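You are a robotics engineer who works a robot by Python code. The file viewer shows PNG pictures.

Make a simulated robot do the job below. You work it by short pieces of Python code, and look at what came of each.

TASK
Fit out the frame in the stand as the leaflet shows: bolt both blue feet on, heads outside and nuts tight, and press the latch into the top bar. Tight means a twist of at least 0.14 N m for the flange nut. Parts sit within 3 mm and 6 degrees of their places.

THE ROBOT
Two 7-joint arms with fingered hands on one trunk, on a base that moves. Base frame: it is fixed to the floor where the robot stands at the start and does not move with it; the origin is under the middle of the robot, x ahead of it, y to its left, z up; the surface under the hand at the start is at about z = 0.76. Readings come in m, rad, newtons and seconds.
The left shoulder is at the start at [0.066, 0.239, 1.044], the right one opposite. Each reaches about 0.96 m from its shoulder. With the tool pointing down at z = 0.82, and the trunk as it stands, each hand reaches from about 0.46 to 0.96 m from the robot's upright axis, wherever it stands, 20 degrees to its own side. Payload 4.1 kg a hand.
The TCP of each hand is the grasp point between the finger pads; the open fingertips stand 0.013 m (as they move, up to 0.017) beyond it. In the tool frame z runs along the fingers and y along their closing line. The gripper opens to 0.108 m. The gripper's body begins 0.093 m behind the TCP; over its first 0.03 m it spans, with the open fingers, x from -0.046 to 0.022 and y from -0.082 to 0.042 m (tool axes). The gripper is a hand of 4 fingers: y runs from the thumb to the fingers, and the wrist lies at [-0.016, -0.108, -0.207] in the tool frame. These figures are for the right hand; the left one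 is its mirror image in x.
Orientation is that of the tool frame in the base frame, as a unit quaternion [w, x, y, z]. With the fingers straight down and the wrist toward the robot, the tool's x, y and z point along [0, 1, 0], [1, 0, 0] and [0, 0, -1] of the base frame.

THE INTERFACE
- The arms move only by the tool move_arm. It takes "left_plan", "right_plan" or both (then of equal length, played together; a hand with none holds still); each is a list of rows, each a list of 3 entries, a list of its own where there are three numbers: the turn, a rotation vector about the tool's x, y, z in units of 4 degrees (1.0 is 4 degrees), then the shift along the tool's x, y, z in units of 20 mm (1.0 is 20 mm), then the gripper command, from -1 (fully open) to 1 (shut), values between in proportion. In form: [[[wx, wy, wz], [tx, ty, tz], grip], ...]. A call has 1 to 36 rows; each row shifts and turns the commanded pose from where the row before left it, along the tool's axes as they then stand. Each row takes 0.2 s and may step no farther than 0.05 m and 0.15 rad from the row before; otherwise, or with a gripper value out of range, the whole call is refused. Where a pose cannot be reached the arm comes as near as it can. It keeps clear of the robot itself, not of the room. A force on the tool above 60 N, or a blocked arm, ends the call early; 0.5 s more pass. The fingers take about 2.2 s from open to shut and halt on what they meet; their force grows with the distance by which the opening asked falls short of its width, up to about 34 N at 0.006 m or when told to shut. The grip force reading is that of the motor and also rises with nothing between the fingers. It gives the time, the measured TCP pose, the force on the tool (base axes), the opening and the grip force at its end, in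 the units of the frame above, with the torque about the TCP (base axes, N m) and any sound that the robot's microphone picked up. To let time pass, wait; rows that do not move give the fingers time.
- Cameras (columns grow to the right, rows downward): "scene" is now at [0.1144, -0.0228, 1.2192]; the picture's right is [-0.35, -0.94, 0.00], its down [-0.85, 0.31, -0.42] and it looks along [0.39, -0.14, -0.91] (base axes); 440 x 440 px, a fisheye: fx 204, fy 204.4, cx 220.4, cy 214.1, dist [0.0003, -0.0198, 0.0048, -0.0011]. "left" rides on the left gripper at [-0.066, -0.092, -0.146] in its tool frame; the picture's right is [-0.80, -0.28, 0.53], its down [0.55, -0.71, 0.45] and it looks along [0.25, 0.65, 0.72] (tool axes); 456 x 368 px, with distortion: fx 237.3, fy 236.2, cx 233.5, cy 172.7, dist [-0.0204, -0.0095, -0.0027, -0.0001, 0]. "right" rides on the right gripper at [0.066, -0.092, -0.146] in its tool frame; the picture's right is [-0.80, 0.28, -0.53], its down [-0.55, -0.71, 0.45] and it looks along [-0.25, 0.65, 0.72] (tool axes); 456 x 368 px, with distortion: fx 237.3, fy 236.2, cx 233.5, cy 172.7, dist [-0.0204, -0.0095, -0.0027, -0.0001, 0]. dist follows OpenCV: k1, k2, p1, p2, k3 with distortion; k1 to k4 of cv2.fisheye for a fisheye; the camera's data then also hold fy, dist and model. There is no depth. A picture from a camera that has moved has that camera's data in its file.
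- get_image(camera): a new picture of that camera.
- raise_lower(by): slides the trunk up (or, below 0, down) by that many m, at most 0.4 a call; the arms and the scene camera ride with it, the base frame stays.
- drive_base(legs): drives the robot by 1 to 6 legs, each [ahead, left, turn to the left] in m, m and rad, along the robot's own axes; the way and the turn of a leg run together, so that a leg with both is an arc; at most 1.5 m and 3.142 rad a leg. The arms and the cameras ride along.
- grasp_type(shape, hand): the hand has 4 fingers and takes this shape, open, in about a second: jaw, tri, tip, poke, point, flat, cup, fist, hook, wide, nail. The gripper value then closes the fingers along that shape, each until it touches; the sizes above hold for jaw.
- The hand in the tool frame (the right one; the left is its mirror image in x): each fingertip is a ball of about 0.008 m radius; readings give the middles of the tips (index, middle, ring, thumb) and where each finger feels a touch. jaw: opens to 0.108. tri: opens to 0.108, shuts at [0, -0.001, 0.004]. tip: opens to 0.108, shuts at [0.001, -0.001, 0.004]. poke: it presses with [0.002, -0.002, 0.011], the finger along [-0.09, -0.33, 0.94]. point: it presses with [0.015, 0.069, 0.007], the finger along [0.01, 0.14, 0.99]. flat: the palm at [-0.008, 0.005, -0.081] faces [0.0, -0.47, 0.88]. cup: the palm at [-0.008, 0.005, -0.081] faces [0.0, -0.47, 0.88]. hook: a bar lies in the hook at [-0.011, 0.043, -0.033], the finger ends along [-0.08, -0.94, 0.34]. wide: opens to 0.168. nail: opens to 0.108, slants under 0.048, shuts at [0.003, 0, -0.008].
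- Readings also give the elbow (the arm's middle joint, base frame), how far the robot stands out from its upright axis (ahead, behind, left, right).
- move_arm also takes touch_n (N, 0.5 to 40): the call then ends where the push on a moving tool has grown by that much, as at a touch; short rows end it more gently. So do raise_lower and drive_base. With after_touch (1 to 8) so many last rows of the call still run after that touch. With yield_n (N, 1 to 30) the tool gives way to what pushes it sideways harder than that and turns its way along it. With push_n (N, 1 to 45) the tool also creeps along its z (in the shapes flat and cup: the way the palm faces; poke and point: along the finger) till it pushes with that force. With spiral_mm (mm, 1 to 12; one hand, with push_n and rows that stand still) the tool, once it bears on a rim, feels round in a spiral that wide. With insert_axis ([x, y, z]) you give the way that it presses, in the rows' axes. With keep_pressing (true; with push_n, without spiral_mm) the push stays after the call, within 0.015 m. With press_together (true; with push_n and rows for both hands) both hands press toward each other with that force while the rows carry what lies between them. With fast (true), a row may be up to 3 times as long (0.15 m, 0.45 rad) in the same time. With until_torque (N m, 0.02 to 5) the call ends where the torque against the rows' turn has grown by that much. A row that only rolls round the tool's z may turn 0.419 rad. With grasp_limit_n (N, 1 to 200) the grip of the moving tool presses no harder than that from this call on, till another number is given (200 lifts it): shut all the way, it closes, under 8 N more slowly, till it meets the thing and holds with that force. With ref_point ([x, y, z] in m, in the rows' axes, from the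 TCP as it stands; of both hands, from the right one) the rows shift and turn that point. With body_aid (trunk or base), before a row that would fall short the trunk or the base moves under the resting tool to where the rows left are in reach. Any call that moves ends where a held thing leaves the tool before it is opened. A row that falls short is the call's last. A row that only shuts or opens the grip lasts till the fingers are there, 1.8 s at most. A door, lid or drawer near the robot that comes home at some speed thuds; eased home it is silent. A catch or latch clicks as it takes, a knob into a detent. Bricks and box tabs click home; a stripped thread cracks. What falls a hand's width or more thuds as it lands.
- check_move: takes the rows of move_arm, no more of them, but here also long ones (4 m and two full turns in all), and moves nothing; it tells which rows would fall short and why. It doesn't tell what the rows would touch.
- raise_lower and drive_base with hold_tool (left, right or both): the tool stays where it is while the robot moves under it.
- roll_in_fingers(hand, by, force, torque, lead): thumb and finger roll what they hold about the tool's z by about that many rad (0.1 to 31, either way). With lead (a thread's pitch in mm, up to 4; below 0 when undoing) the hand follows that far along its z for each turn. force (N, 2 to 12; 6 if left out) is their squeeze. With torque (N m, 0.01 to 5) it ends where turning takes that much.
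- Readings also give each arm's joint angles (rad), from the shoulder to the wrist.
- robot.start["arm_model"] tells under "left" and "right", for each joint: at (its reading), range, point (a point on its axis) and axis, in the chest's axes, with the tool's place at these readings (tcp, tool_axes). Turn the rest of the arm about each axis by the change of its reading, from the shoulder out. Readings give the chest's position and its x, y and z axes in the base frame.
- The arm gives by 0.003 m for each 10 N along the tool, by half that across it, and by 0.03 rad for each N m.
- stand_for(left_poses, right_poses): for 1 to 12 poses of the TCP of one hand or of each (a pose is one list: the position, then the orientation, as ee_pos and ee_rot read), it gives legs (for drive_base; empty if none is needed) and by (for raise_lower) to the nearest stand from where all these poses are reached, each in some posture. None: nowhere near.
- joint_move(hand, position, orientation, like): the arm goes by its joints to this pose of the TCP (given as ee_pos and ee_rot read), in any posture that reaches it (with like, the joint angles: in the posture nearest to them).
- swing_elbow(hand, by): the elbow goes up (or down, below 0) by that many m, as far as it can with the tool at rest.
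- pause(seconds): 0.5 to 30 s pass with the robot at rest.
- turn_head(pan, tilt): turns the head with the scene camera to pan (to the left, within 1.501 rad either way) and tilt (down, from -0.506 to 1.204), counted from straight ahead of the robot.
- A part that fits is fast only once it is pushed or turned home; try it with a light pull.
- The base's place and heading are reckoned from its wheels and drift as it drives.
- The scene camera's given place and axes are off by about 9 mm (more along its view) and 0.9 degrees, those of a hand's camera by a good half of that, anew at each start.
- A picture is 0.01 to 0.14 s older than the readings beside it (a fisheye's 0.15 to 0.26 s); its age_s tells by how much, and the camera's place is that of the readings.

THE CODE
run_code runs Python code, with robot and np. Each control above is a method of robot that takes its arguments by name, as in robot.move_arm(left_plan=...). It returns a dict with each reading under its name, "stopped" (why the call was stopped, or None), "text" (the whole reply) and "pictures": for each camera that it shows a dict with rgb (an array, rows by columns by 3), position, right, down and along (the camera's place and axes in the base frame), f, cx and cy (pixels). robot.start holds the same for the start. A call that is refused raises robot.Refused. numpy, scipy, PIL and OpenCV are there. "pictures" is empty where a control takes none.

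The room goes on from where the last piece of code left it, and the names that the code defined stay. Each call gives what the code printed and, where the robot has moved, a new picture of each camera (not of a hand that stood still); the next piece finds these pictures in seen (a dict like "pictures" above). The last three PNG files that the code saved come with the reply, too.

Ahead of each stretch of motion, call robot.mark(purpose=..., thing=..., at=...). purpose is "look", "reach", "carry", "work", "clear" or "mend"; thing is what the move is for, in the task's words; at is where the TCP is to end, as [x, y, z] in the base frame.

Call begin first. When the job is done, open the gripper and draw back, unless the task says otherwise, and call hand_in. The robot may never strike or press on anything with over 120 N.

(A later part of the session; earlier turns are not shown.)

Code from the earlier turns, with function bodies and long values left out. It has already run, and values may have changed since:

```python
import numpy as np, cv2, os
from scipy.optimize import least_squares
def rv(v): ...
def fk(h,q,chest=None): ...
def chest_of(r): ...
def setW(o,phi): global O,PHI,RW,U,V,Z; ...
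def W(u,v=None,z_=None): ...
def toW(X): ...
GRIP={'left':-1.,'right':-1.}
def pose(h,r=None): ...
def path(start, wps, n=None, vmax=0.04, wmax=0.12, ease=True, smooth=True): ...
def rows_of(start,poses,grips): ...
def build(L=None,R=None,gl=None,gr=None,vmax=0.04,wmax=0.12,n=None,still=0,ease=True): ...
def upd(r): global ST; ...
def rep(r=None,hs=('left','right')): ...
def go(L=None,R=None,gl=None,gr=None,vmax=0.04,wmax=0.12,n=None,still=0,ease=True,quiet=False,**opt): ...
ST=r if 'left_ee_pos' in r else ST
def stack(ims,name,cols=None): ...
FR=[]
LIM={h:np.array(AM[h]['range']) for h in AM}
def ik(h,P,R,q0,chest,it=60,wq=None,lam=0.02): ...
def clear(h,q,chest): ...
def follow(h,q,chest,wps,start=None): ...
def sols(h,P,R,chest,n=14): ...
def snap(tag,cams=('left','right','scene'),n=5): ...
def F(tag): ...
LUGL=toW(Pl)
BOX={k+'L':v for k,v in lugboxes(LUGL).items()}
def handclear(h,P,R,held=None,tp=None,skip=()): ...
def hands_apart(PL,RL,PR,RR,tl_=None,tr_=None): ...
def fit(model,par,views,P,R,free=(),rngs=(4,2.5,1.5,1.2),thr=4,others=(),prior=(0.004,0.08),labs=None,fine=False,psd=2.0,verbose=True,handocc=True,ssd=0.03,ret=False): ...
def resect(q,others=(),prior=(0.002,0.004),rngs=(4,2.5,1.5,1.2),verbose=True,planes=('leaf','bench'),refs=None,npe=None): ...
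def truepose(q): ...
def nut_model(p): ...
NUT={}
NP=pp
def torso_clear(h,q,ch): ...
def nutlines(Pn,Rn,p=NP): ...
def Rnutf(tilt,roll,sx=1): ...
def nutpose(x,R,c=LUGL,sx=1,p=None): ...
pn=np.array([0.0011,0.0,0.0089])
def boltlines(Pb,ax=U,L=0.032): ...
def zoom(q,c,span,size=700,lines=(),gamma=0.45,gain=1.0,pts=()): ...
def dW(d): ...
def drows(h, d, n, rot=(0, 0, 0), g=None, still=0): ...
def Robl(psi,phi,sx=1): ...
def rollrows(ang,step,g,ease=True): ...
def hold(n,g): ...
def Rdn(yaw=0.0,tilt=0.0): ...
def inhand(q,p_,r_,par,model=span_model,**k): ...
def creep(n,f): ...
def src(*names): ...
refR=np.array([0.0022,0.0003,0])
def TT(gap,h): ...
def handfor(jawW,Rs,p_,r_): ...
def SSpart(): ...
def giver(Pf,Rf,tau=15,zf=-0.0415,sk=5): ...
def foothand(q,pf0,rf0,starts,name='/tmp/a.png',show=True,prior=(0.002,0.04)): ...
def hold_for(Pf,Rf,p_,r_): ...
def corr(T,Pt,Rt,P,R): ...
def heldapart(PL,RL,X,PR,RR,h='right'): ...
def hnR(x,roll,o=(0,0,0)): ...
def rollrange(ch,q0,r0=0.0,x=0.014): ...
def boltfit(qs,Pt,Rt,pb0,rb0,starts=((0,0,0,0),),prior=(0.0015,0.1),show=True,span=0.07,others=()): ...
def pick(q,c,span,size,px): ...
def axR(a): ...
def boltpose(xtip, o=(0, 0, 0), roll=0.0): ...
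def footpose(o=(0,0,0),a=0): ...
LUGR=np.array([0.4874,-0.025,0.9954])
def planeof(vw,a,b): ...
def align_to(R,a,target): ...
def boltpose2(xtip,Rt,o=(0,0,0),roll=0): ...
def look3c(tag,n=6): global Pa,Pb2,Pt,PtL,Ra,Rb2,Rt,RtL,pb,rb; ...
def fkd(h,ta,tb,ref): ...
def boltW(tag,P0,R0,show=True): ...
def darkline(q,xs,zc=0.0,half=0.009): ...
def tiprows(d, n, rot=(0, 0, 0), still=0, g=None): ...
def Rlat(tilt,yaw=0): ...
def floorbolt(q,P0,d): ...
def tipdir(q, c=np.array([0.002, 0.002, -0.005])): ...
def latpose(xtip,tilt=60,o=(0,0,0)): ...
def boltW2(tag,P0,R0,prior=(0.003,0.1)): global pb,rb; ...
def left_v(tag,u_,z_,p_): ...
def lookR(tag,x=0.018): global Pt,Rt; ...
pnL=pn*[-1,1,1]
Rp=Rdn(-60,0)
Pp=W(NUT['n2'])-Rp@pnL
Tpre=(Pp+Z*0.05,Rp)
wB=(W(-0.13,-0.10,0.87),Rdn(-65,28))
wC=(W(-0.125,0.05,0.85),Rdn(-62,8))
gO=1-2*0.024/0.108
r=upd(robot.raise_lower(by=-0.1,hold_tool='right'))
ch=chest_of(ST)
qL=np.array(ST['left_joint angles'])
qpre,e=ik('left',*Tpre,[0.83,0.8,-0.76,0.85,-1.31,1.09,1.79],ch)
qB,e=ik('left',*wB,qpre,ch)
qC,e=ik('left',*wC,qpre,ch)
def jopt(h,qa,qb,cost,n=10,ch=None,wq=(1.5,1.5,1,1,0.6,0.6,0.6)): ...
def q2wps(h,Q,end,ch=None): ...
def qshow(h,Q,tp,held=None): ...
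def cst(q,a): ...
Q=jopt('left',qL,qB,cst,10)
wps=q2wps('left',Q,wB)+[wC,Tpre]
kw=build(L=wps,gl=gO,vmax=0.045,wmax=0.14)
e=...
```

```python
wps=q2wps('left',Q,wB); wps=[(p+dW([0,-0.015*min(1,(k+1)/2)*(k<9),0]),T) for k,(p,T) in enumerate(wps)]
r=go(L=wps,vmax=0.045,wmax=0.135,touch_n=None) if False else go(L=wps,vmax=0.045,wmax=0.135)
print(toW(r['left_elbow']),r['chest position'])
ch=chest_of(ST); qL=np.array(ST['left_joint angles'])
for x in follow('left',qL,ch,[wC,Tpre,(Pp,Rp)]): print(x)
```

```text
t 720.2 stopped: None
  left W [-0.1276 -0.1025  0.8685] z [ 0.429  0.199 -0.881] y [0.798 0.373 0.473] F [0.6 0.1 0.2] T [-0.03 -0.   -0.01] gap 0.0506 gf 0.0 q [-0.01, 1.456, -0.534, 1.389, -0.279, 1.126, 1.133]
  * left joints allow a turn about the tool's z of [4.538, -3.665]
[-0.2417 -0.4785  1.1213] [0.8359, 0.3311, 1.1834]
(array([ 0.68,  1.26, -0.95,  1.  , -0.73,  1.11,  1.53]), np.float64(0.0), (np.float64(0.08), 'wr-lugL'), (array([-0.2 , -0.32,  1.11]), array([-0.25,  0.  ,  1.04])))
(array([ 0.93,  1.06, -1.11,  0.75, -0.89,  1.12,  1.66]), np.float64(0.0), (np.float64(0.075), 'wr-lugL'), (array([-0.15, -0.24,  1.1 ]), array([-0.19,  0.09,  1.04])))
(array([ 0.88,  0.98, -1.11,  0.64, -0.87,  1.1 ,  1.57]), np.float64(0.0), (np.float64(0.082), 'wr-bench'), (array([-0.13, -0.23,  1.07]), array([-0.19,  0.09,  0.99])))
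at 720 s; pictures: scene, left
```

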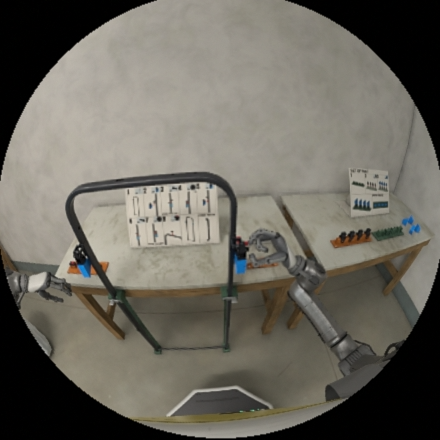

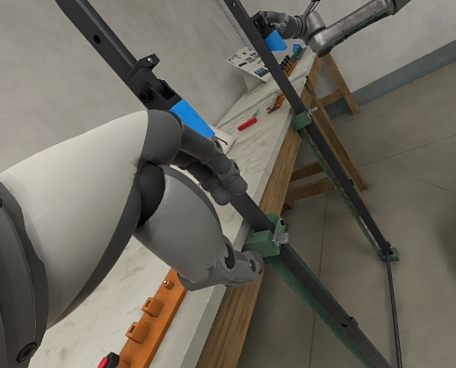

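```python
r=upd(robot.grasp_type(shape='tip',hand='left')); GRIP['left']=-1.0
Tpre=(Pp+Z*0.04,Rp)
ps=path(pose('left'),[wC,Tpre],9); gs=list(np.linspace(-0.5,gO,4))+[gO]*5
r=upd(robot.move_arm(left_plan=rows_of(pose('left'),ps,gs))); GRIP['left']=gO; rep(r,['left']); print(r['left_fingertips'])
snap('168',('left','scene'),n=5); resect(F('L168'))
Rn0=np.c_[-Z,V,np.cross(-Z,V)]
c=W(NUT['n2'])
stack([zoom(F('L168'),c,0.08,size=700,gain=1.3,lines=nutlines(c,Rn0)),zoom(F('L168'),c,0.08,size=700,gain=1.3)],'/tmp/a.png',2)
```

```text
t 723.4 stopped: None
  left W [-0.0868  0.1308  0.8263] z [-0.001 -0.004 -1.   ] y [ 0.863  0.505 -0.003] F [-0.  -0.2 -0.7] T [-0.02  0.01  0.02] gap 0.023 gf 0.1 q [0.918, 1.044, -1.103, 0.726, -0.888, 1.122, 1.648]
  * left joints allow a turn about the tool's z of [0.349, -0.873]
[[-0.0011, 0.0162, 0.0037], [0.0096, -0.0039, -0.0519], [0.0274, -0.0063, -0.0609], [-0.0004, -0.0183, 0.0038]]
L168 pts 232 edges 30 rms 0.12 0.16 TCP err W mm [-1.9  2.  -0.6] rot mrad [ 3.  -2.3  1.1]
at 723 s; pictures: scene, left, a.png
```

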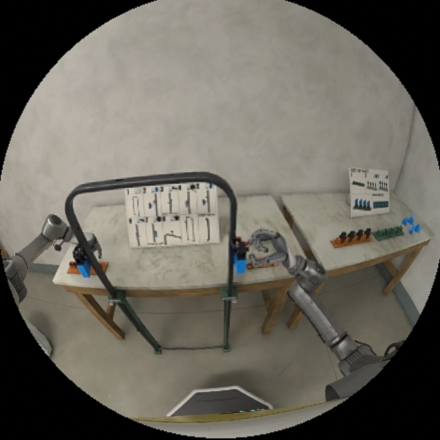

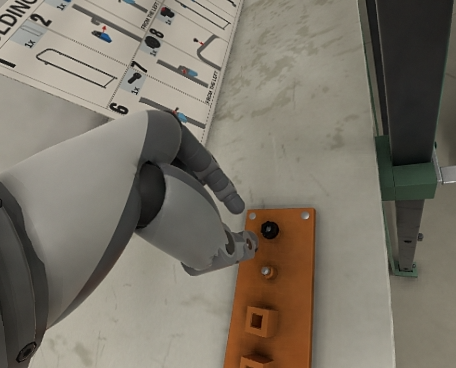

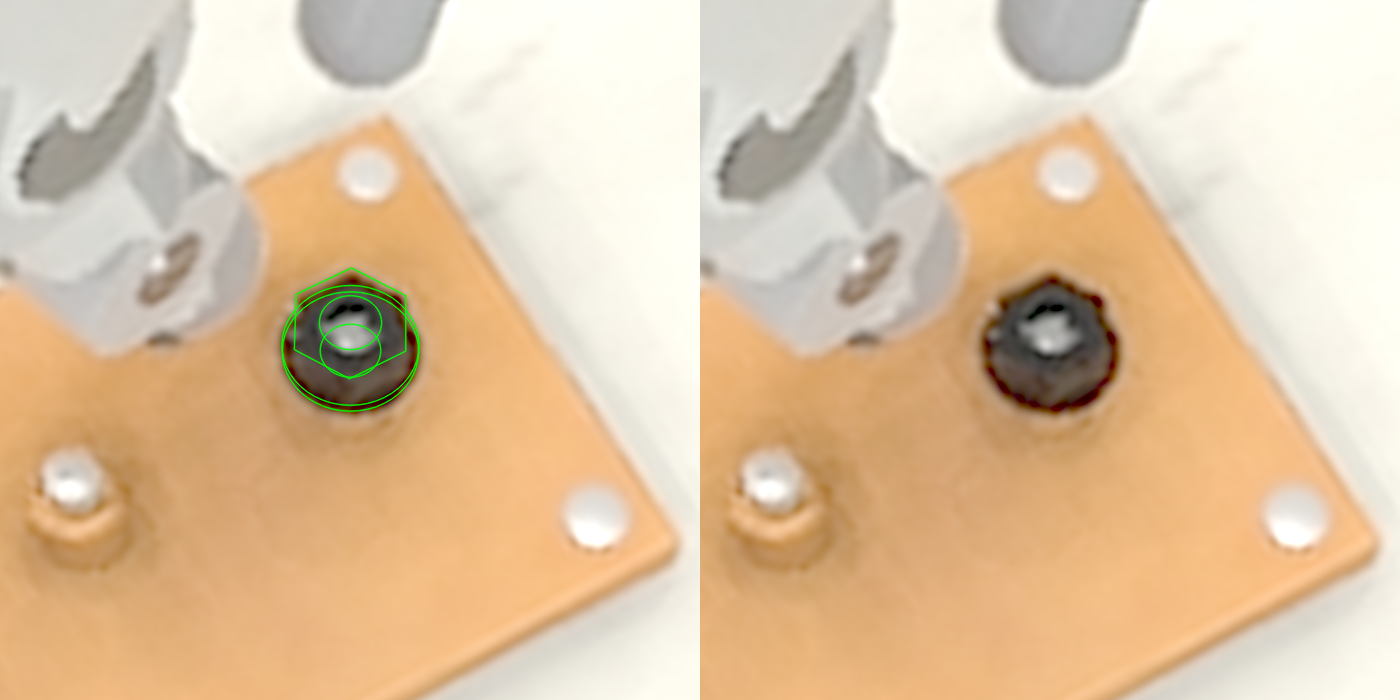

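```python
Pt,Rt=truepose(F('L168'))
Pn,Rn,_,_=fit(nut_model,NP,[(F('L168'),None)],c,Rn0,fine=True,prior=(0.0007,0.05),ssd=0.02); print(toW(Pn),(RW.T@Rn[:,1]).round(3))
P,R=pose('left'); Tg=corr((Pp,Rp),Pt,Rt,P,R); print(RW.T@(Tg[0]-P)*1000)
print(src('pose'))
r=go(L=[(Tg[0]+Z*0.018,Tg[1]),Tg],n=6,still=1)
snap('169',('left',),n=5); resect(F('L169')); Pt,Rt=truepose(F('L169'))
print('nut in hand',(Rt.T@(c-Pt)*1000).round(1),'want',pnL*1000,(Rt.T@-Z).round(3))
stack([zoom(F('L169'),c,0.08,size=700,gain=1.3,lines=nutlines(c,Rn0)),zoom(F('L169'),c,0.08,size=700,gain=1.3)],'/tmp/a.png',2)
```

```text
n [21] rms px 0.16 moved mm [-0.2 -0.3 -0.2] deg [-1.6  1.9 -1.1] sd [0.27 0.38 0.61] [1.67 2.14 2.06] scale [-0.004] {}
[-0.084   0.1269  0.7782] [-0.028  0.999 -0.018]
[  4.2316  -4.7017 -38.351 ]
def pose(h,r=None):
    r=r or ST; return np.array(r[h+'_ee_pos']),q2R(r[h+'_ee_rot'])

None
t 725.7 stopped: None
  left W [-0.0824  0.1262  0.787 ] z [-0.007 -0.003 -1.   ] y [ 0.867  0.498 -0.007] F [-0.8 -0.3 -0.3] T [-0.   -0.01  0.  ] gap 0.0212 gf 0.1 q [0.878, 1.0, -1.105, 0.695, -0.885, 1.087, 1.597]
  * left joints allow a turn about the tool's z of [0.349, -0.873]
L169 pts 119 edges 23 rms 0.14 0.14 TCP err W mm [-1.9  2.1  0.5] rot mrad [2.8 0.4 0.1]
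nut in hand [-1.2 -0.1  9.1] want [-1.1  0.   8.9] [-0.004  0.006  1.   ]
at 726 s; pictures: scene, left, a.png
```

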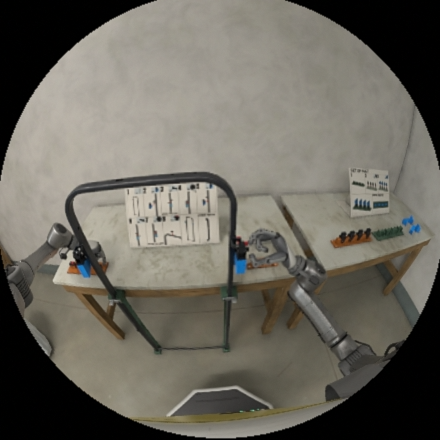

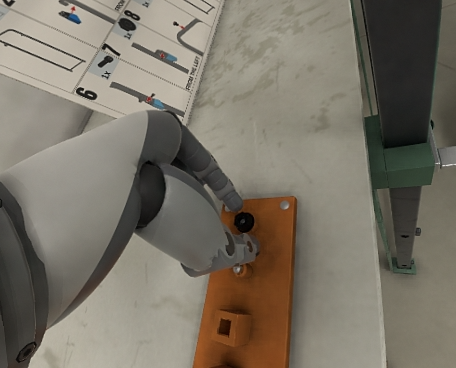

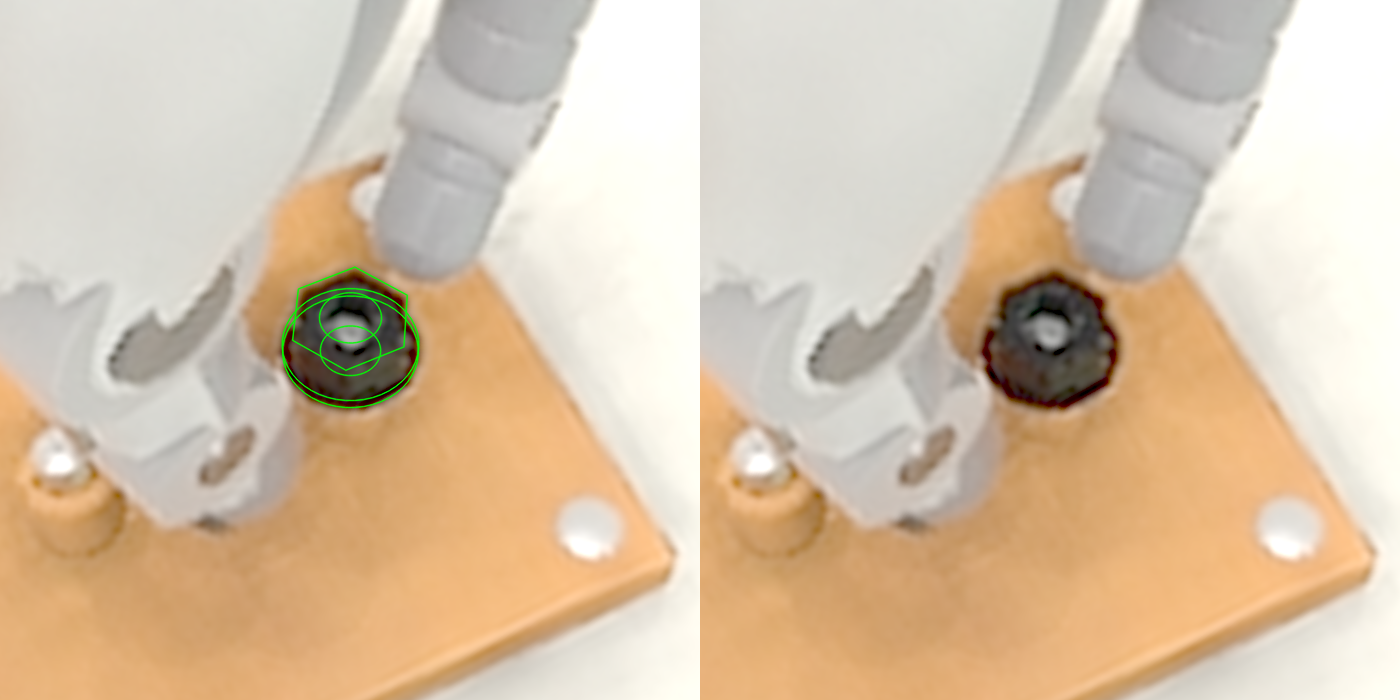

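```python
ch=chest_of(ST); qL=np.array(ST['left_joint angles']); qR=np.array(ST['right_joint angles'])
BOX['footR']=np.array([[0.4874-0.0135,-0.047,0.909],[0.4874+0.0135,0.003,0.968]])
tpN=np.array(ST['right_fingertips'])
for roll in np.arange(-6.4,1.1,0.6):
    print(round(roll,1),handclear('right',*hnR(0.013,roll),tp=tpN,skip=('lugR',)),[(x[1],float(x[2]),x[3],x[4].tolist()) for x in [s for s in [None]] if x] ,end=' ')
    s=sols('right',*hnR(0.013,roll),ch,6); s=[x for x in s if x[4][5]>0][:1]; print([(float(x[1]),float(x[2]),x[3],x[4].tolist()) for x in s])
for a in(-1.7,-3.0,-4.5,-5.4,0.8,1.5):
    print(a,robot.check_move(right_plan=rollrows(a,0.39,gO),)['text'].split('\n')[0])
```

```text
-6.4 (0.0118, 'th1-footR') [] [(0.44, 0.059, 'wr-lugR', [0.16, 0.93, -0.63, 2.07, 0.03, 0.13, 2.26])]
-5.8 (0.0086, 'f1-footR') [] [(0.55, 0.061, 'wr-lugR', [0.29, 1.08, -0.56, 1.97, -1.29, 0.36, -2.01])]
-5.2 (0.0007, 'f1-footR') [] [(0.6, 0.06, 'wr-lugR', [0.46, 1.13, -0.58, 1.92, -1.3, 0.77, -1.38])]
-4.6 (-0.0014, 'f1-footR') [] [(0.73, 0.058, 'wr-lugR', [0.77, 1.21, -0.95, 1.78, -0.9, 0.98, -1.15])]
-4.0 (0.0024, 'f1-footR') [] [(0.81, 0.058, 'wr-lugR', [1.09, 1.19, -1.41, 1.62, -0.45, 1.2, -1.02])]
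-3.4 (0.0121, 'f1-footR') [] [(0.46, 0.058, 'wr-lugR', [0.94, 1.01, -1.22, 1.4, -0.35, 1.55, -0.54])]
-2.8 (0.0114, 'th1-footR') [] [(0.33, 0.057, 'wr-lugR', [0.81, 0.89, -1.11, 1.3, -0.15, 1.67, -0.05])]
-2.2 (0.0021, 'th1-footR') [] [(0.43, 0.054, 'wr-lugR', [0.84, 0.93, -1.36, 1.42, 0.28, 1.58, 0.23])]
-1.6 (-0.0018, 'th1-footR') [] [(0.74, 0.052, 'wr-lugR', [0.34, 0.58, -0.5, 1.46, -0.19, 1.26, 1.2])]
-1.0 (-0.0004, 'th1-footR') [] [(0.71, 0.054, 'wr-lugR', [0.3, 0.85, -0.77, 1.81, 0.32, 0.79, 1.25])]
-0.4 (0.0068, 'th1-footR') [] []
0.2 (0.0137, 'f1-footR') [] [(0.59, 0.06, 'wr-lugR', [0.13, 0.81, -0.31, 1.93, -1.33, 0.48, -2.4])]
0.8 (0.0037, 'f1-footR') [] [(0.56, 0.06, 'wr-lugR', [0.31, 1.01, -0.4, 1.95, -1.46, 0.73, -1.57])]
-1.7 every row is in reach
-3.0 every row is in reach
-4.5 every row is in reach
-5.4 every row is in reach
0.8 every row is in reach
1.5 every row is in reach
at 726 s; pictures: scene
```

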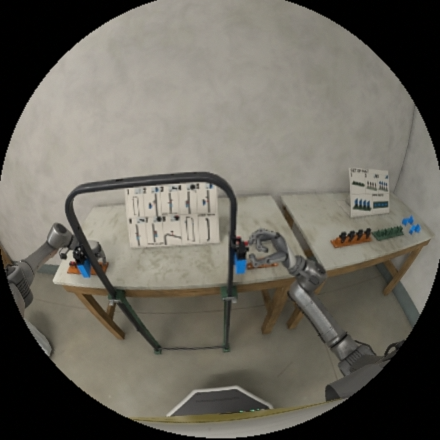

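```python
RN=Rnutf(5,2,-1); TN=nutpose(0.045,RN,LUGR,-1,pnL); qN,e=ik('left',*TN,[0.77,0.42,-1.47,1.5,0.62,1.3,0.41],ch); print(qN.round(2),e)
wB2=(W(-0.125,-0.085,0.865),Rdn(-70,28)); qB,e=ik('left',*wB2,[-0.01,1.3,-0.534,1.389,-0.279,1.126,1.133],ch); print(qB.round(2))
tpn=TT(0.013,'left')
def cst(q,a):
    p=toW(a[0]); hc=handclear('left',a[0],a[1],tp=tpn,skip=('lugR','tubeR','sleeveR','postR','footR'))[0]
    return np.array([max(0,0.045-hc)*80,max(0,0.05-clear('left',q,ch)[0])*40,max(0,0.84-p[2])*40,max(0,0.06-torso_clear('left',q,ch))*40])
Q=jopt('left',qB,qN,cst,8); qshow('left',Q,tpn)
for x_ in(0.03,0.021,0.017,0.0135): print(x_,handclear('left',*nutpose(x_,RN,LUGR,-1,pnL),tp=tpn),handclear('left',*nutpose(x_,Robl(63,20,-1),LUGR,-1,pnL),tp=tpn))
```

```text
[ 0.82  0.61 -1.39  1.6   0.69  1.11  0.4 ] 0.0001896147054244585
[ 0.14  1.39 -0.6   1.26 -0.37  1.25  1.16]
[ 0.14  1.39 -0.6   1.26 -0.37  1.25  1.16] [-0.125 -0.085  0.865] [ 0.44  0.16 -0.88] (0.0535, 'f2-footL') 0.127 wr-lugL 0.403 (0.5966, 'f0-th1')
[ 0.22  1.31 -0.7   1.32 -0.24  1.28  1.08] [-0.052 -0.07   0.876] [ 0.63  0.17 -0.76] (-0.0033, 'f2-footL') 0.07 wr-lugL 0.398 (0.5316, 'f0-th1')
[ 0.3   1.22 -0.79  1.38 -0.11  1.3   0.99] [ 0.02  -0.059  0.89 ] [ 0.78  0.16 -0.61] (-0.024, 'palm-footL') 0.012 wr-lugL 0.386 (0.4666, 'f1-th1')
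[ 0.38  1.12 -0.9   1.43  0.01  1.3   0.9 ] [ 0.091 -0.049  0.907] [ 0.89  0.13 -0.44] (-0.033, 'palm-footL') -0.032 wr-lugL 0.356 (0.3961, 'f1-th1')
[ 0.46  1.02 -1.    1.48  0.14  1.29  0.8 ] [ 0.16  -0.041  0.924] [ 0.96  0.1  -0.28] (-0.0521, 'wrist-footL') -0.043 wr-lugL 0.333 (0.3269, 'f1-th1')
[ 0.55  0.92 -1.11  1.52  0.27  1.26  0.71] [ 0.229 -0.034  0.942] [ 0.99  0.06 -0.13] (-0.0356, 'wrist-postL') -0.034 wr-postL 0.317 (0.2586, 'f1-th1')
[ 0.63  0.81 -1.21  1.56  0.4   1.22  0.61] [ 0.297 -0.028  0.96 ] [ 1.    0.03 -0.02] (0.0239, 'wrist-postL') 0.021 fore-postL 0.309 (0.191, 'f1-th1')
[ 0.73  0.71 -1.3   1.58  0.54  1.16  0.5 ] [ 0.365 -0.024  0.978] [1.   0.02 0.05] (0.0577, 'wrist-bench') 0.054 fore-lugL 0.307 (0.1231, 'th1-th1')
[ 0.82  0.61 -1.39  1.6   0.69  1.11  0.4 ] [ 0.433 -0.024  0.995] [1.   0.   0.09] (0.0073, 'f3-sleeveR') 0.065 wr-bench 0.304 (0.0542, 'th1-th1')
0.03 (-0.0076, 'f3-sleeveR') (-0.0012, 'th1-sleeveR')
0.021 (-0.0098, 'f3-sleeveR') (-0.0023, 'f1-lugR')
0.017 (-0.0103, 'f3-sleeveR') (-0.0059, 'f1-lugR')
0.0135 (-0.0105, 'f3-sleeveR') (-0.0081, 'f1-lugR')
at 726 s; pictures: none, as the robot has not moved
```

```python
tpn=np.array(ST['left_fingertips']); tpn[0,1]=0.0135; tpn[3,1]=-0.0145
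wB2=(W(-0.125,-0.10,0.865),Rdn(-70,28)); qB,e=ik('left',*wB2,qB,ch)
TN=nutpose(0.05,RN,LUGR,-1,pnL); qN,e=ik('left',*TN,qN,ch)
def cst(q,a):
    p=toW(a[0]); hb=toW(a[0]+a[1]@[0.0,-0.06,-0.15]); wr=toW(a[2][5])
    def fr(x,m): return max(0,x[1]+m*np.exp(-((x[0]+0.02)/0.14)**4)) if abs(x[0]+0.02)<0.2 else 0
    return np.array([fr(p,0.14)*60,fr(hb,0.15)*60,fr(wr,0.16)*60,max(0,0.85-p[2])*40,max(0,0.06-torso_clear('left',q,ch))*40])
Q=jopt('left',qB,qN,cst,9); qshow('left',Q,tpn)
for x_ in(0.03,0.021,0.017,0.0135): print(x_,handclear('left',*nutpose(x_,RN,LUGR,-1,pnL),tp=tpn),handclear('left',*nutpose(x_,Robl(63,20,-1),LUGR,-1,pnL),tp=tpn),handclear('right',*nutpose(x_,Rnutf(5,2,1),LUGL,1,pn),tp=tpn*[-1,1,1]))
```

```text
[ 0.08  1.41 -0.57  1.31 -0.35  1.23  1.14] [-0.125 -0.1    0.865] [ 0.44  0.16 -0.88] (0.0637, 'f0-footL') 0.135 wr-lugL 0.404 (0.5991, 'f0-th1')
[ 0.09  1.4  -0.71  1.4  -0.27  1.28  1.1 ] [-0.068 -0.137  0.85 ] [ 0.58  0.04 -0.82] (0.0592, 'f3-footL') 0.112 wr-lugL 0.384 (0.5555, 'f0-th1')
[ 0.15  1.34 -0.81  1.47 -0.16  1.29  1.04] [-0.009 -0.14   0.85 ] [ 0.71  0.02 -0.7 ] (0.0369, 'f3-footL') 0.081 wr-lugL 0.341 (0.5068, 'f0-th1')
[ 0.19  1.25 -0.92  1.52 -0.01  1.28  0.97] [ 0.05  -0.137  0.85 ] [ 0.84  0.02 -0.54] (0.033, 'f3-footL') 0.061 wr-lugL 0.305 (0.4569, 'f1-th1')
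[ 0.22  1.15 -1.03  1.58  0.16  1.26  0.89] [ 0.109 -0.134  0.852] [ 0.94  0.02 -0.34] (0.045, 'palm-footL') 0.063 wr-lugL 0.274 (0.4008, 'f1-th1')
[ 0.26  1.03 -1.13  1.63  0.33  1.25  0.8 ] [ 0.17  -0.131  0.857] [ 0.99  0.04 -0.13] (0.0564, 'wrist-clampL') 0.057 wr-clampL 0.247 (0.3438, 'f1-th1')
[ 0.33  0.91 -1.23  1.68  0.48  1.24  0.7 ] [ 0.234 -0.122  0.871] [1.   0.05 0.04] (0.0534, 'wrist-clampL') 0.051 wr-clampL 0.232 (0.2801, 'f1-th1')
[ 0.47  0.8  -1.29  1.68  0.57  1.21  0.61] [ 0.297 -0.086  0.907] [0.99 0.04 0.11] (0.0404, 'wrist-clampL') 0.035 wr-clampL 0.251 (0.2042, 'f1-th1')
[ 0.64  0.71 -1.34  1.65  0.63  1.17  0.51] [ 0.362 -0.052  0.949] [0.99 0.02 0.12] (0.0598, 'wrist-bench') 0.059 wr-bench 0.279 (0.1282, 'f1-th1')
[ 0.82  0.62 -1.39  1.61  0.69  1.11  0.4 ] [ 0.429 -0.024  0.995] [1.   0.   0.09] (0.0111, 'th1-sleeveR') 0.065 wr-bench 0.306 (0.0594, 'th1-th1')
0.03 (-0.0021, 'th1-sleeveR') (-0.0017, 'th1-sleeveR') (-0.0021, 'th1-sleeveL')
0.021 (-0.0052, 'f1-tubeR') (-0.0028, 'f1-tubeR') (-0.0052, 'f1-tubeL')
0.017 (-0.0074, 'f1-tubeR') (-0.0028, 'f1-tubeR') (-0.0074, 'f1-tubeL')
0.0135 (-0.0085, 'f1-tubeR') (-0.0028, 'f1-tubeR') (-0.0089, 'th1-footL')
at 726 s; pictures: none, as the robot has not moved
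```

```python
r=upd(robot.move_arm(left_plan=hold(1,1.0),grasp_limit_n=10)); GRIP['left']=1.0; print(r['left_finger_gap'],r['left_grip_force'],r.get('left_touch'))
if 0.008<r['left_finger_gap']<0.016:
    robot.mark(purpose='carry',thing='second flange nut',at=[float(x) for x in TN[0]])
    r=upd(robot.move_arm(left_plan=drows('left',[0,0,0.012],3)+drows('left',[0,0,0.022],2),touch_n=6)); rep(r,['left'])
snap('170',('left',),n=5); q=F('L170'); resect(q)
rn0=np.c_[[0,0,1],[0,1,0],[-1,0,0]].astype(float)
pn2,rn2,_,(Pn,Rn)=inhand(q,pnL,rn0,NP,model=nut_model,prior=(0.001,0.08),ssd=0.02,handocc=False); print((pn2*1000).round(1),rn2[:,0].round(3))
Pt,Rt=truepose(q)
stack([zoom(q,Pn,0.06,size=500,gain=1.3,lines=nutlines(Pt+Rt@pnL,Rt@rn0)),zoom(q,Pn,0.06,size=500,gain=1.3,lines=nutlines(Pn,Rn)),zoom(q,Pn,0.06,size=500,gain=1.3)],'/tmp/a.png',3)
```

```text
0.0078 10.3 [[0.0003, 0.0073, 0.0063], None, None, [-0.0021, -0.0071, 0.0038]]
L170 pts 120 edges 24 rms 0.15 0.13 TCP err W mm [-1.8  2.2  0.4] rot mrad [ 3.7 -0.6  0.2]
n [32] rms px 0.31 moved mm [-0.4 -0.2 -0.8] deg [ 0.4  0.3 -1.8] sd [0.33 0.59 0.8 ] [1.8  2.73 2.55] scale [-0.035] {}
[-1.1 -0.5  9.7] [ 0.006 -0.031  1.   ]
at 728 s; pictures: scene, left, a.png
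```

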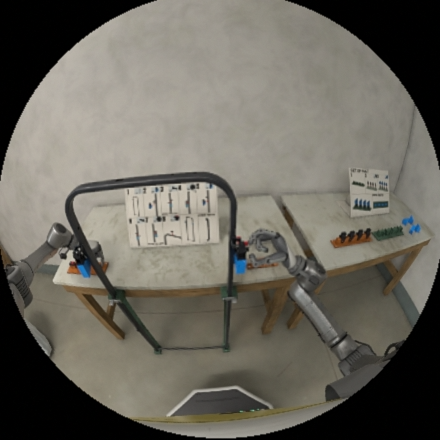

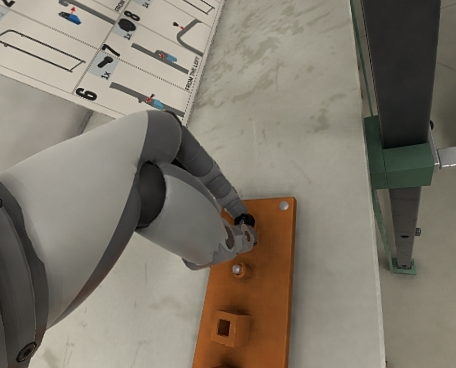

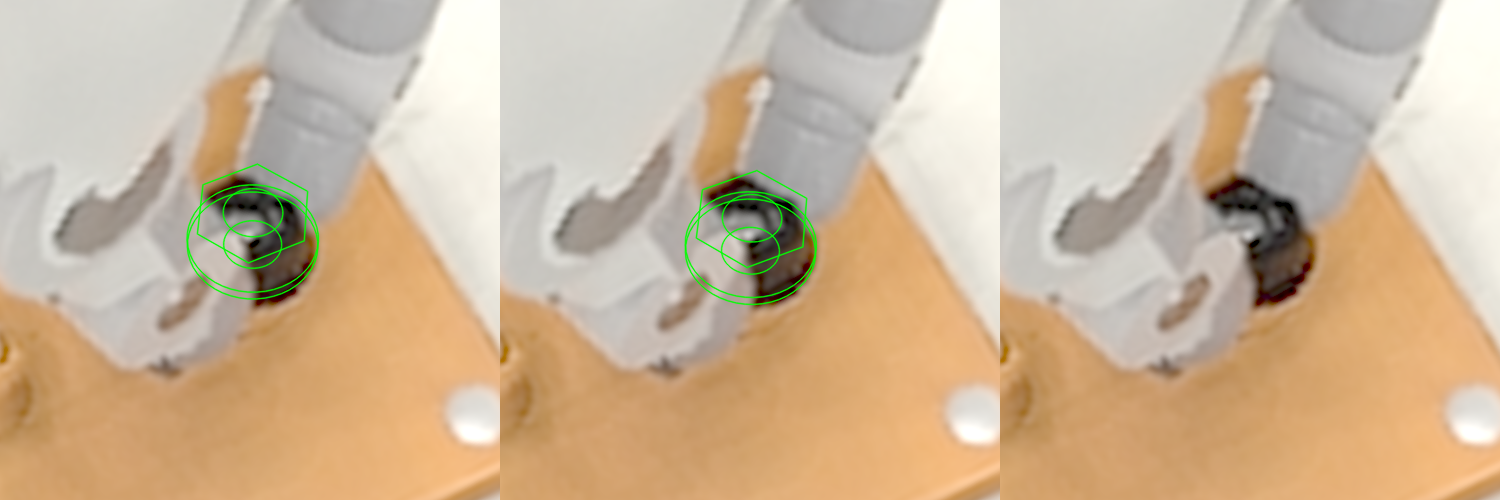

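```python
n=0
for q in FR:
    st=q['st']
    if st.get('right_shape')=='tip' and q['cam']=='right' and n<14:
        n+=1; print(q.get('tag'),st['t'],st['right_finger_gap'],st['right_grip_force'],st.get('right_touch'),np.array(st['right_fingertips'])[[0,3]].tolist(),toW(pose('right',st)[0]).round(4))
print(ST['left_fingertips'])
```

```text
R27 97.9 0.0253 0.1 None [[0.0002, 0.0192, 0.0043], [-0.0009, -0.0196, 0.0031]] [-0.0808  0.1244  0.8128]
R28 99.8 0.0252 0.0 None [[0.0002, 0.0192, 0.0043], [-0.0009, -0.0196, 0.0031]] [-0.0801  0.1196  0.7869]
R29 102.3 0.0153 10.4 [[-0.0004, 0.009, 0.0047], None, None, [0.0021, -0.0066, 0.0039]] [[0.0012, 0.013, 0.003], [0.0015, -0.0121, 0.0016]] [-0.08    0.1196  0.7873]
R30 103.9 0.0153 9.5 [[-0.0005, 0.0087, 0.0031], None, None, [0.0022, -0.0063, 0.0033]] [[0.0012, 0.013, 0.003], [0.0015, -0.0121, 0.0016]] [-0.0807  0.1205  0.8176]
R31 109.7 0.0152 10.0 [[0.0004, 0.0091, 0.0041], None, None, [0.0012, -0.0042, 0.0029]] [[0.0008, 0.0145, 0.0044], [0.0014, -0.0101, 0.0025]] [ 0.043  -0.2215  0.9582]
R32 114.2 0.0148 9.9 [[-0.0005, 0.0078, 0.0041], None, None, [0.0025, -0.0047, 0.003]] [[0.0011, 0.0122, 0.0025], [0.0009, -0.0111, 0.0024]] [ 0.1176 -0.1392  0.9585]
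R33 118.0 0.0148 10.3 [[-0.0004, 0.0082, 0.0035], None, None, [0.0017, -0.0048, 0.003]] [[0.0011, 0.0122, 0.0025], [0.0009, -0.0111, 0.0024]] [ 0.0508 -0.0261  0.9927]
R33b 118.0 0.0148 10.3 [[-0.0004, 0.0082, 0.0035], None, None, [0.0017, -0.0048, 0.003]] [[0.0011, 0.0122, 0.0025], [0.0009, -0.0111, 0.0024]] [ 0.0508 -0.0261  0.9927]
R34 121.4 0.0143 9.7 [[-0.0001, 0.0083, 0.0035], None, None, [0.0023, -0.0056, 0.0031]] [[0.0011, 0.0122, 0.0025], [0.0015, -0.011, 0.0014]] [ 0.0301 -0.024   0.9928]
R35 122.6 0.0143 10.5 [[0.0007, 0.0083, 0.0037], None, None, [0.0023, -0.006, 0.0039]] [[0.0011, 0.0122, 0.0025], [0.0015, -0.011, 0.0014]] [ 0.0297 -0.0254  0.9919]
R36 124.9 0.0143 10.2 [[0.0005, 0.0086, 0.0032], None, None, [0.0021, -0.0068, 0.0036]] [[0.0011, 0.0122, 0.0025], [0.0015, -0.011, 0.0014]] [ 0.0298 -0.0253  0.9919]
R37 156.2 0.0135 10.0 [[0.0018, 0.0078, 0.0037], None, None, [0.0018, -0.0064, 0.0039]] [[0.0011, 0.0122, 0.0025], [0.0008, -0.0102, 0.0025]] [ 0.0298 -0.0255  0.9915]
R38 160.6 0.0135 10.1 [[0.0008, 0.0077, 0.0033], None, None, [0.0013, -0.0059, 0.0033]] [[0.0011, 0.0122, 0.0025], [0.0008, -0.0102, 0.0025]] [ 0.0295 -0.0257  0.9916]
R39 164.4 0.0135 10.0 [[0.0013, 0.0072, 0.0027], None, None, [0.0012, -0.0045, 0.0032]] [[0.0011, 0.0122, 0.0025], [0.0008, -0.0102, 0.0025]] [ 0.0293 -0.0258  0.9913]
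[[-0.0012, 0.0112, 0.0052], [0.0087, -0.003, -0.0627], [0.0268, -0.0045, -0.071], [-0.0003, -0.0131, 0.0031]]
at 728 s; pictures: none, as the robot has not moved
```

```python
robot.mark(purpose='carry',thing='second flange nut',at=[float(x) for x in TN[0]])
r=upd(robot.move_arm(left_plan=drows('left',[0,0,0.012],3)+drows('left',[-0.002,-0.002,0.022],2),touch_n=6)); rep(r,['left'])
if not r['stopped']:
    snap('171',('left',),n=3)
    P,R=pose('left'); p0,T0,_,_=fk('left',Q[0],ch)
    wps=[wC,wB2]+[fk('left',q_,ch)[:2] for q_ in Q[1:-1]]+[TN]
    ps=path((P,R),wps,25,0.045,0.13); lp=rows_of((P,R),ps,[1.0]*25)
    PR,RR=pose('right'); a0=np.arctan2(-(RR[:,1]@Z),RR[:,1]@V); print('roll now',a0)
    rr=np.r_[[a0]*7,a0+(-5.6-a0)*np.r_[0.03,np.linspace(0.09,0.97,15),1.0,1.0]]
    rps=[hnR(0.0235,a) for a in rr]; rp=rows_of((PR,RR),rps,[gO]*25)
    print(max(np.linalg.norm(x[0]) for x in rp)*np.radians(4),max(np.linalg.norm(x[0]) for x in lp)*np.radians(4),max(np.linalg.norm(x[1]) for x in lp)*0.02)
    print(robot.check_move(left_plan=lp,right_plan=rp)['text'])
    q=F('L171'); q['e']=F('L170')['e'].copy(); Pt,Rt=truepose(q)
    stack([zoom(q,Pt+Rt@pnL,0.06,size=500,gain=1.3,lines=nutlines(Pt+Rt@pnL,Rt@rn0)),zoom(q,Pt+Rt@pnL,0.06,size=500,gain=1.3)],'/tmp/a.png',2)
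```

```text
t 729.9 stopped: None
  left W [-0.0829  0.1245  0.8207] z [-0.007 -0.003 -1.   ] y [ 0.868  0.496 -0.007] F [-0.7  0.3 -0.3] T [-0.    0.04  0.  ] gap 0.0089 gf 9.6 q [0.902, 1.056, -1.103, 0.768, -0.897, 1.101, 1.655]
  * left_touch [[-0.0014, 0.0061, 0.0044], None, None, [-0.0012, -0.0076, 0.0039]]
  * left joints allow a turn about the tool's z of [0.349, -0.873]
roll now -0.7970183513602489
0.30190170362878505 0.11269960098006108 0.03901140033925201
every row is in reach
left fingertips at the last pose, as now bent (base frame): [[0.798, 0.868, 1.009], [0.732, 0.867, 0.989], [0.721, 0.883, 0.986], [0.799, 0.869, 0.985]]
right fingertips at the last pose, as now bent (base frame): [[0.885, 0.899, 0.983], [0.932, 0.88, 0.99], [0.943, 0.869, 0.977], [0.892, 0.867, 1.007]]
at 730 s; pictures: scene, left, a.png
```

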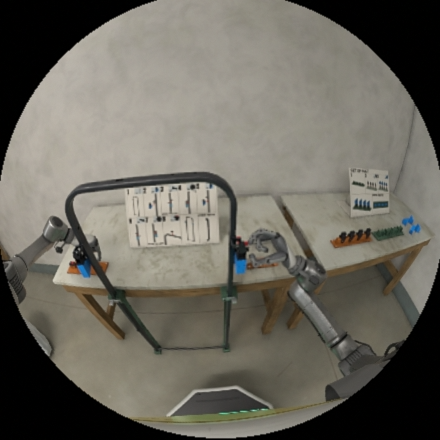

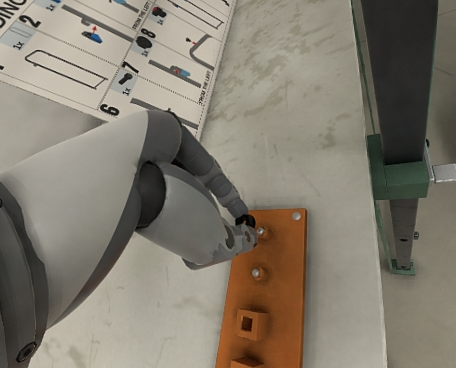

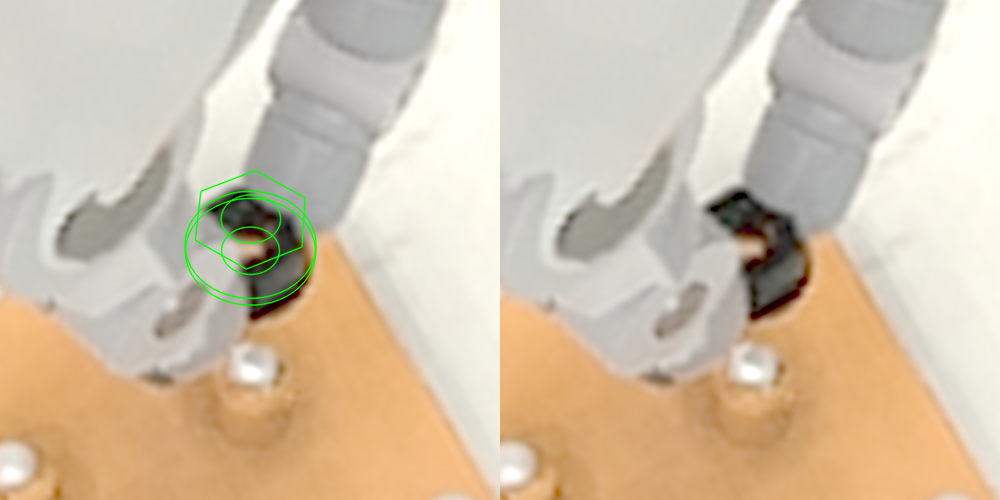

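```python
print(ST['left_fingertips'])
ims=[]
for p0_ in([-0.0011,-0.002,0.0089],[-0.0011,0,0.0115],[-0.001,-0.001,0.0100]):
    pn2,rn2,_,(Pn,Rn)=inhand(q,np.array(p0_),rn0,NP,model=nut_model,prior=(0.0015,0.15),ssd=0.01,handocc=False,rngs=(2.5,1.5,1.2)); print((pn2*1000).round(1),rn2[:,0].round(3),rn2[:,1].round(3))
    ims.append(zoom(q,Pt+Rt@pnL,0.04,size=480,gain=2.0,lines=nutlines(Pn,Rn)))
ims.append(zoom(q,Pt+Rt@pnL,0.04,size=480,gain=2.0))
for t in('R30','R33'):
    q_=F(t); P_,R_=truepose(q_); ims.append(zoom(q_,P_+R_@pn,0.04,size=480,gain=2.0,lines=nutlines(P_+R_@pn,R_@rn0)))
stack(ims,'/tmp/a.png',3)
```

```text
[[-0.0025, 0.0105, 0.0035], [0.0088, -0.0017, -0.0628], [0.0265, -0.003, -0.0711], [-0.0003, -0.0131, 0.0031]]
n [24] rms px 0.21 moved mm [-1.1 -0.9 -0.4] deg [ -1.7   1.1 -10.5] sd [0.3  0.81 1.11] [2.11 2.26 1.99] scale [0.004] {}
[-1.3 -3.4  9.3] [ 0.017 -0.182  0.983] [0.032 0.983 0.182]
n [27] rms px 0.33 moved mm [-2.  -0.1 -0.2] deg [-13.8  10.1 -21.6] sd [0.3  0.81 1.15] [3.54 2.92 1.73] scale [0.003] {}
[-0.2 -1.8 11.7] [ 0.125 -0.384  0.915] [0.264 0.902 0.342]
n [26] rms px 0.31 moved mm [-1.6 -0.4 -0.4] deg [-14.5  11.5 -21.2] sd [0.3  0.81 1.15] [3.37 2.74 1.81] scale [0.002] {}
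[-0.6 -2.6 10.4] [ 0.146 -0.38   0.913] [0.28  0.901 0.33 ]
at 730 s; pictures: a.png
```

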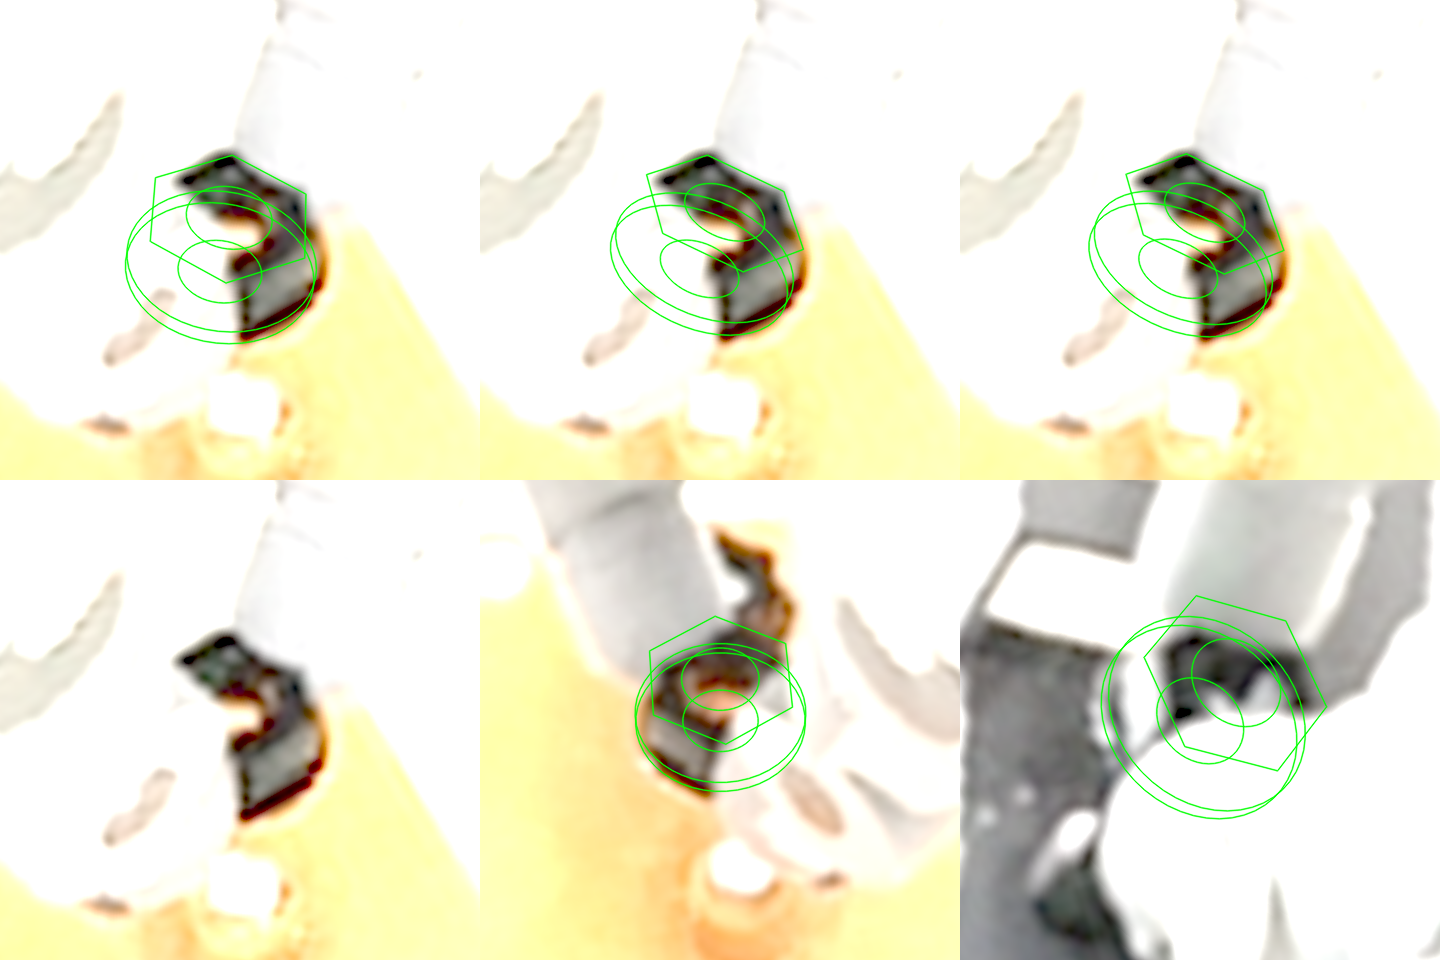

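```python
pnL2=np.array([-0.0012,-0.0024,0.0092]); RN=Rnutf(7,2,-1); TN=nutpose(0.045,RN,LUGR,-1,pnL2)
P,R=pose('left'); wps=[wC,wB2]+[fk('left',q_,ch)[:2] for q_ in Q[1:-1]]+[TN]
ps=path((P,R),wps,25,0.045,0.13); lp=rows_of((P,R),ps,[1.0]*25)
r=upd(robot.move_arm(left_plan=lp,right_plan=rp)); rep(r); print(r['left_fingertips'],toW(r['left_elbow']),r['chest position'])
snap('172',n=4)
for c_ in 'LRS': resect(F(c_+'172'))
q=F('L172'); PtL,RtL=truepose(q); Pt,Rt=truepose(F('R172'))
print('nut',((toW(PtL+RtL@pnL2)-LUGR)*1000).round(1),'right ref',((toW(Pt+Rt@refR)-LUGR)*1000).round(1))
ln=nutlines(PtL+RtL@pnL2,RtL@rv([np.radians(7),0,0])@rn0)+boltlines(W(LUGR+[0.012,0,0]),-U,0.033)
c=W(LUGR+[-0.025,0,0])
stack([zoom(F(c_+'172'),c,0.1,size=480,gain=1.4,lines=l_) for l_ in(ln,()) for c_ in 'LRS'],'/tmp/a.png',3)
```

```text
t 736.1 stopped: None
  left W [ 0.4308 -0.0262  0.9989] z [0.992 0.003 0.125] y [-0.125  0.037  0.991] F [-0.5 -0.6  0.1] T [-0.03  0.02 -0.02] gap 0.0086 gf 9.8 q [0.454, 0.3, -0.761, 1.443, -0.087, 1.033, 0.979]
  right W [ 0.5124 -0.0265  0.9939] z [-1.     0.008  0.003] y [ 0.004  0.779 -0.627] F [-0.5 -0.2 -0.6] T [-0.   -0.02  0.03] gap 0.0243 gf 0.1 q [0.178, 0.703, -0.07, 1.951, -1.637, 1.004, -1.712]
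  * left_touch [[-0.0005, 0.0075, 0.0044], None, None, [-0.0007, -0.0071, 0.005]]
  * left joints allow a turn about the tool's z of [6.283, -4.538]
  * right joints allow a turn about the tool's z of [6.283, -0.873]
[[-0.0007, 0.0108, 0.0036], [0.0088, -0.0017, -0.0628], [0.0265, -0.003, -0.0711], [0.0004, -0.0121, 0.0028]] [ 0.057  -0.3003  0.8591] [0.8393, 0.3332, 1.1837]
L172 pts 0 edges 64 rms None 0.26 TCP err W mm [-3.1 -1.  -1. ] rot mrad [-1.2  1.3  0.7]
R172 pts 265 edges 261 rms 0.1 0.31 TCP err W mm [-0.5  0.6 -1.4] rot mrad [-0.1  0.4 -1.3]
S172 pts 102 edges 347 rms 0.15 0.29 
nut [-50.3  -3.5   1.3] right ref [24.5  0.6 -1.4]
at 736 s; pictures: scene, right, left, a.png
```

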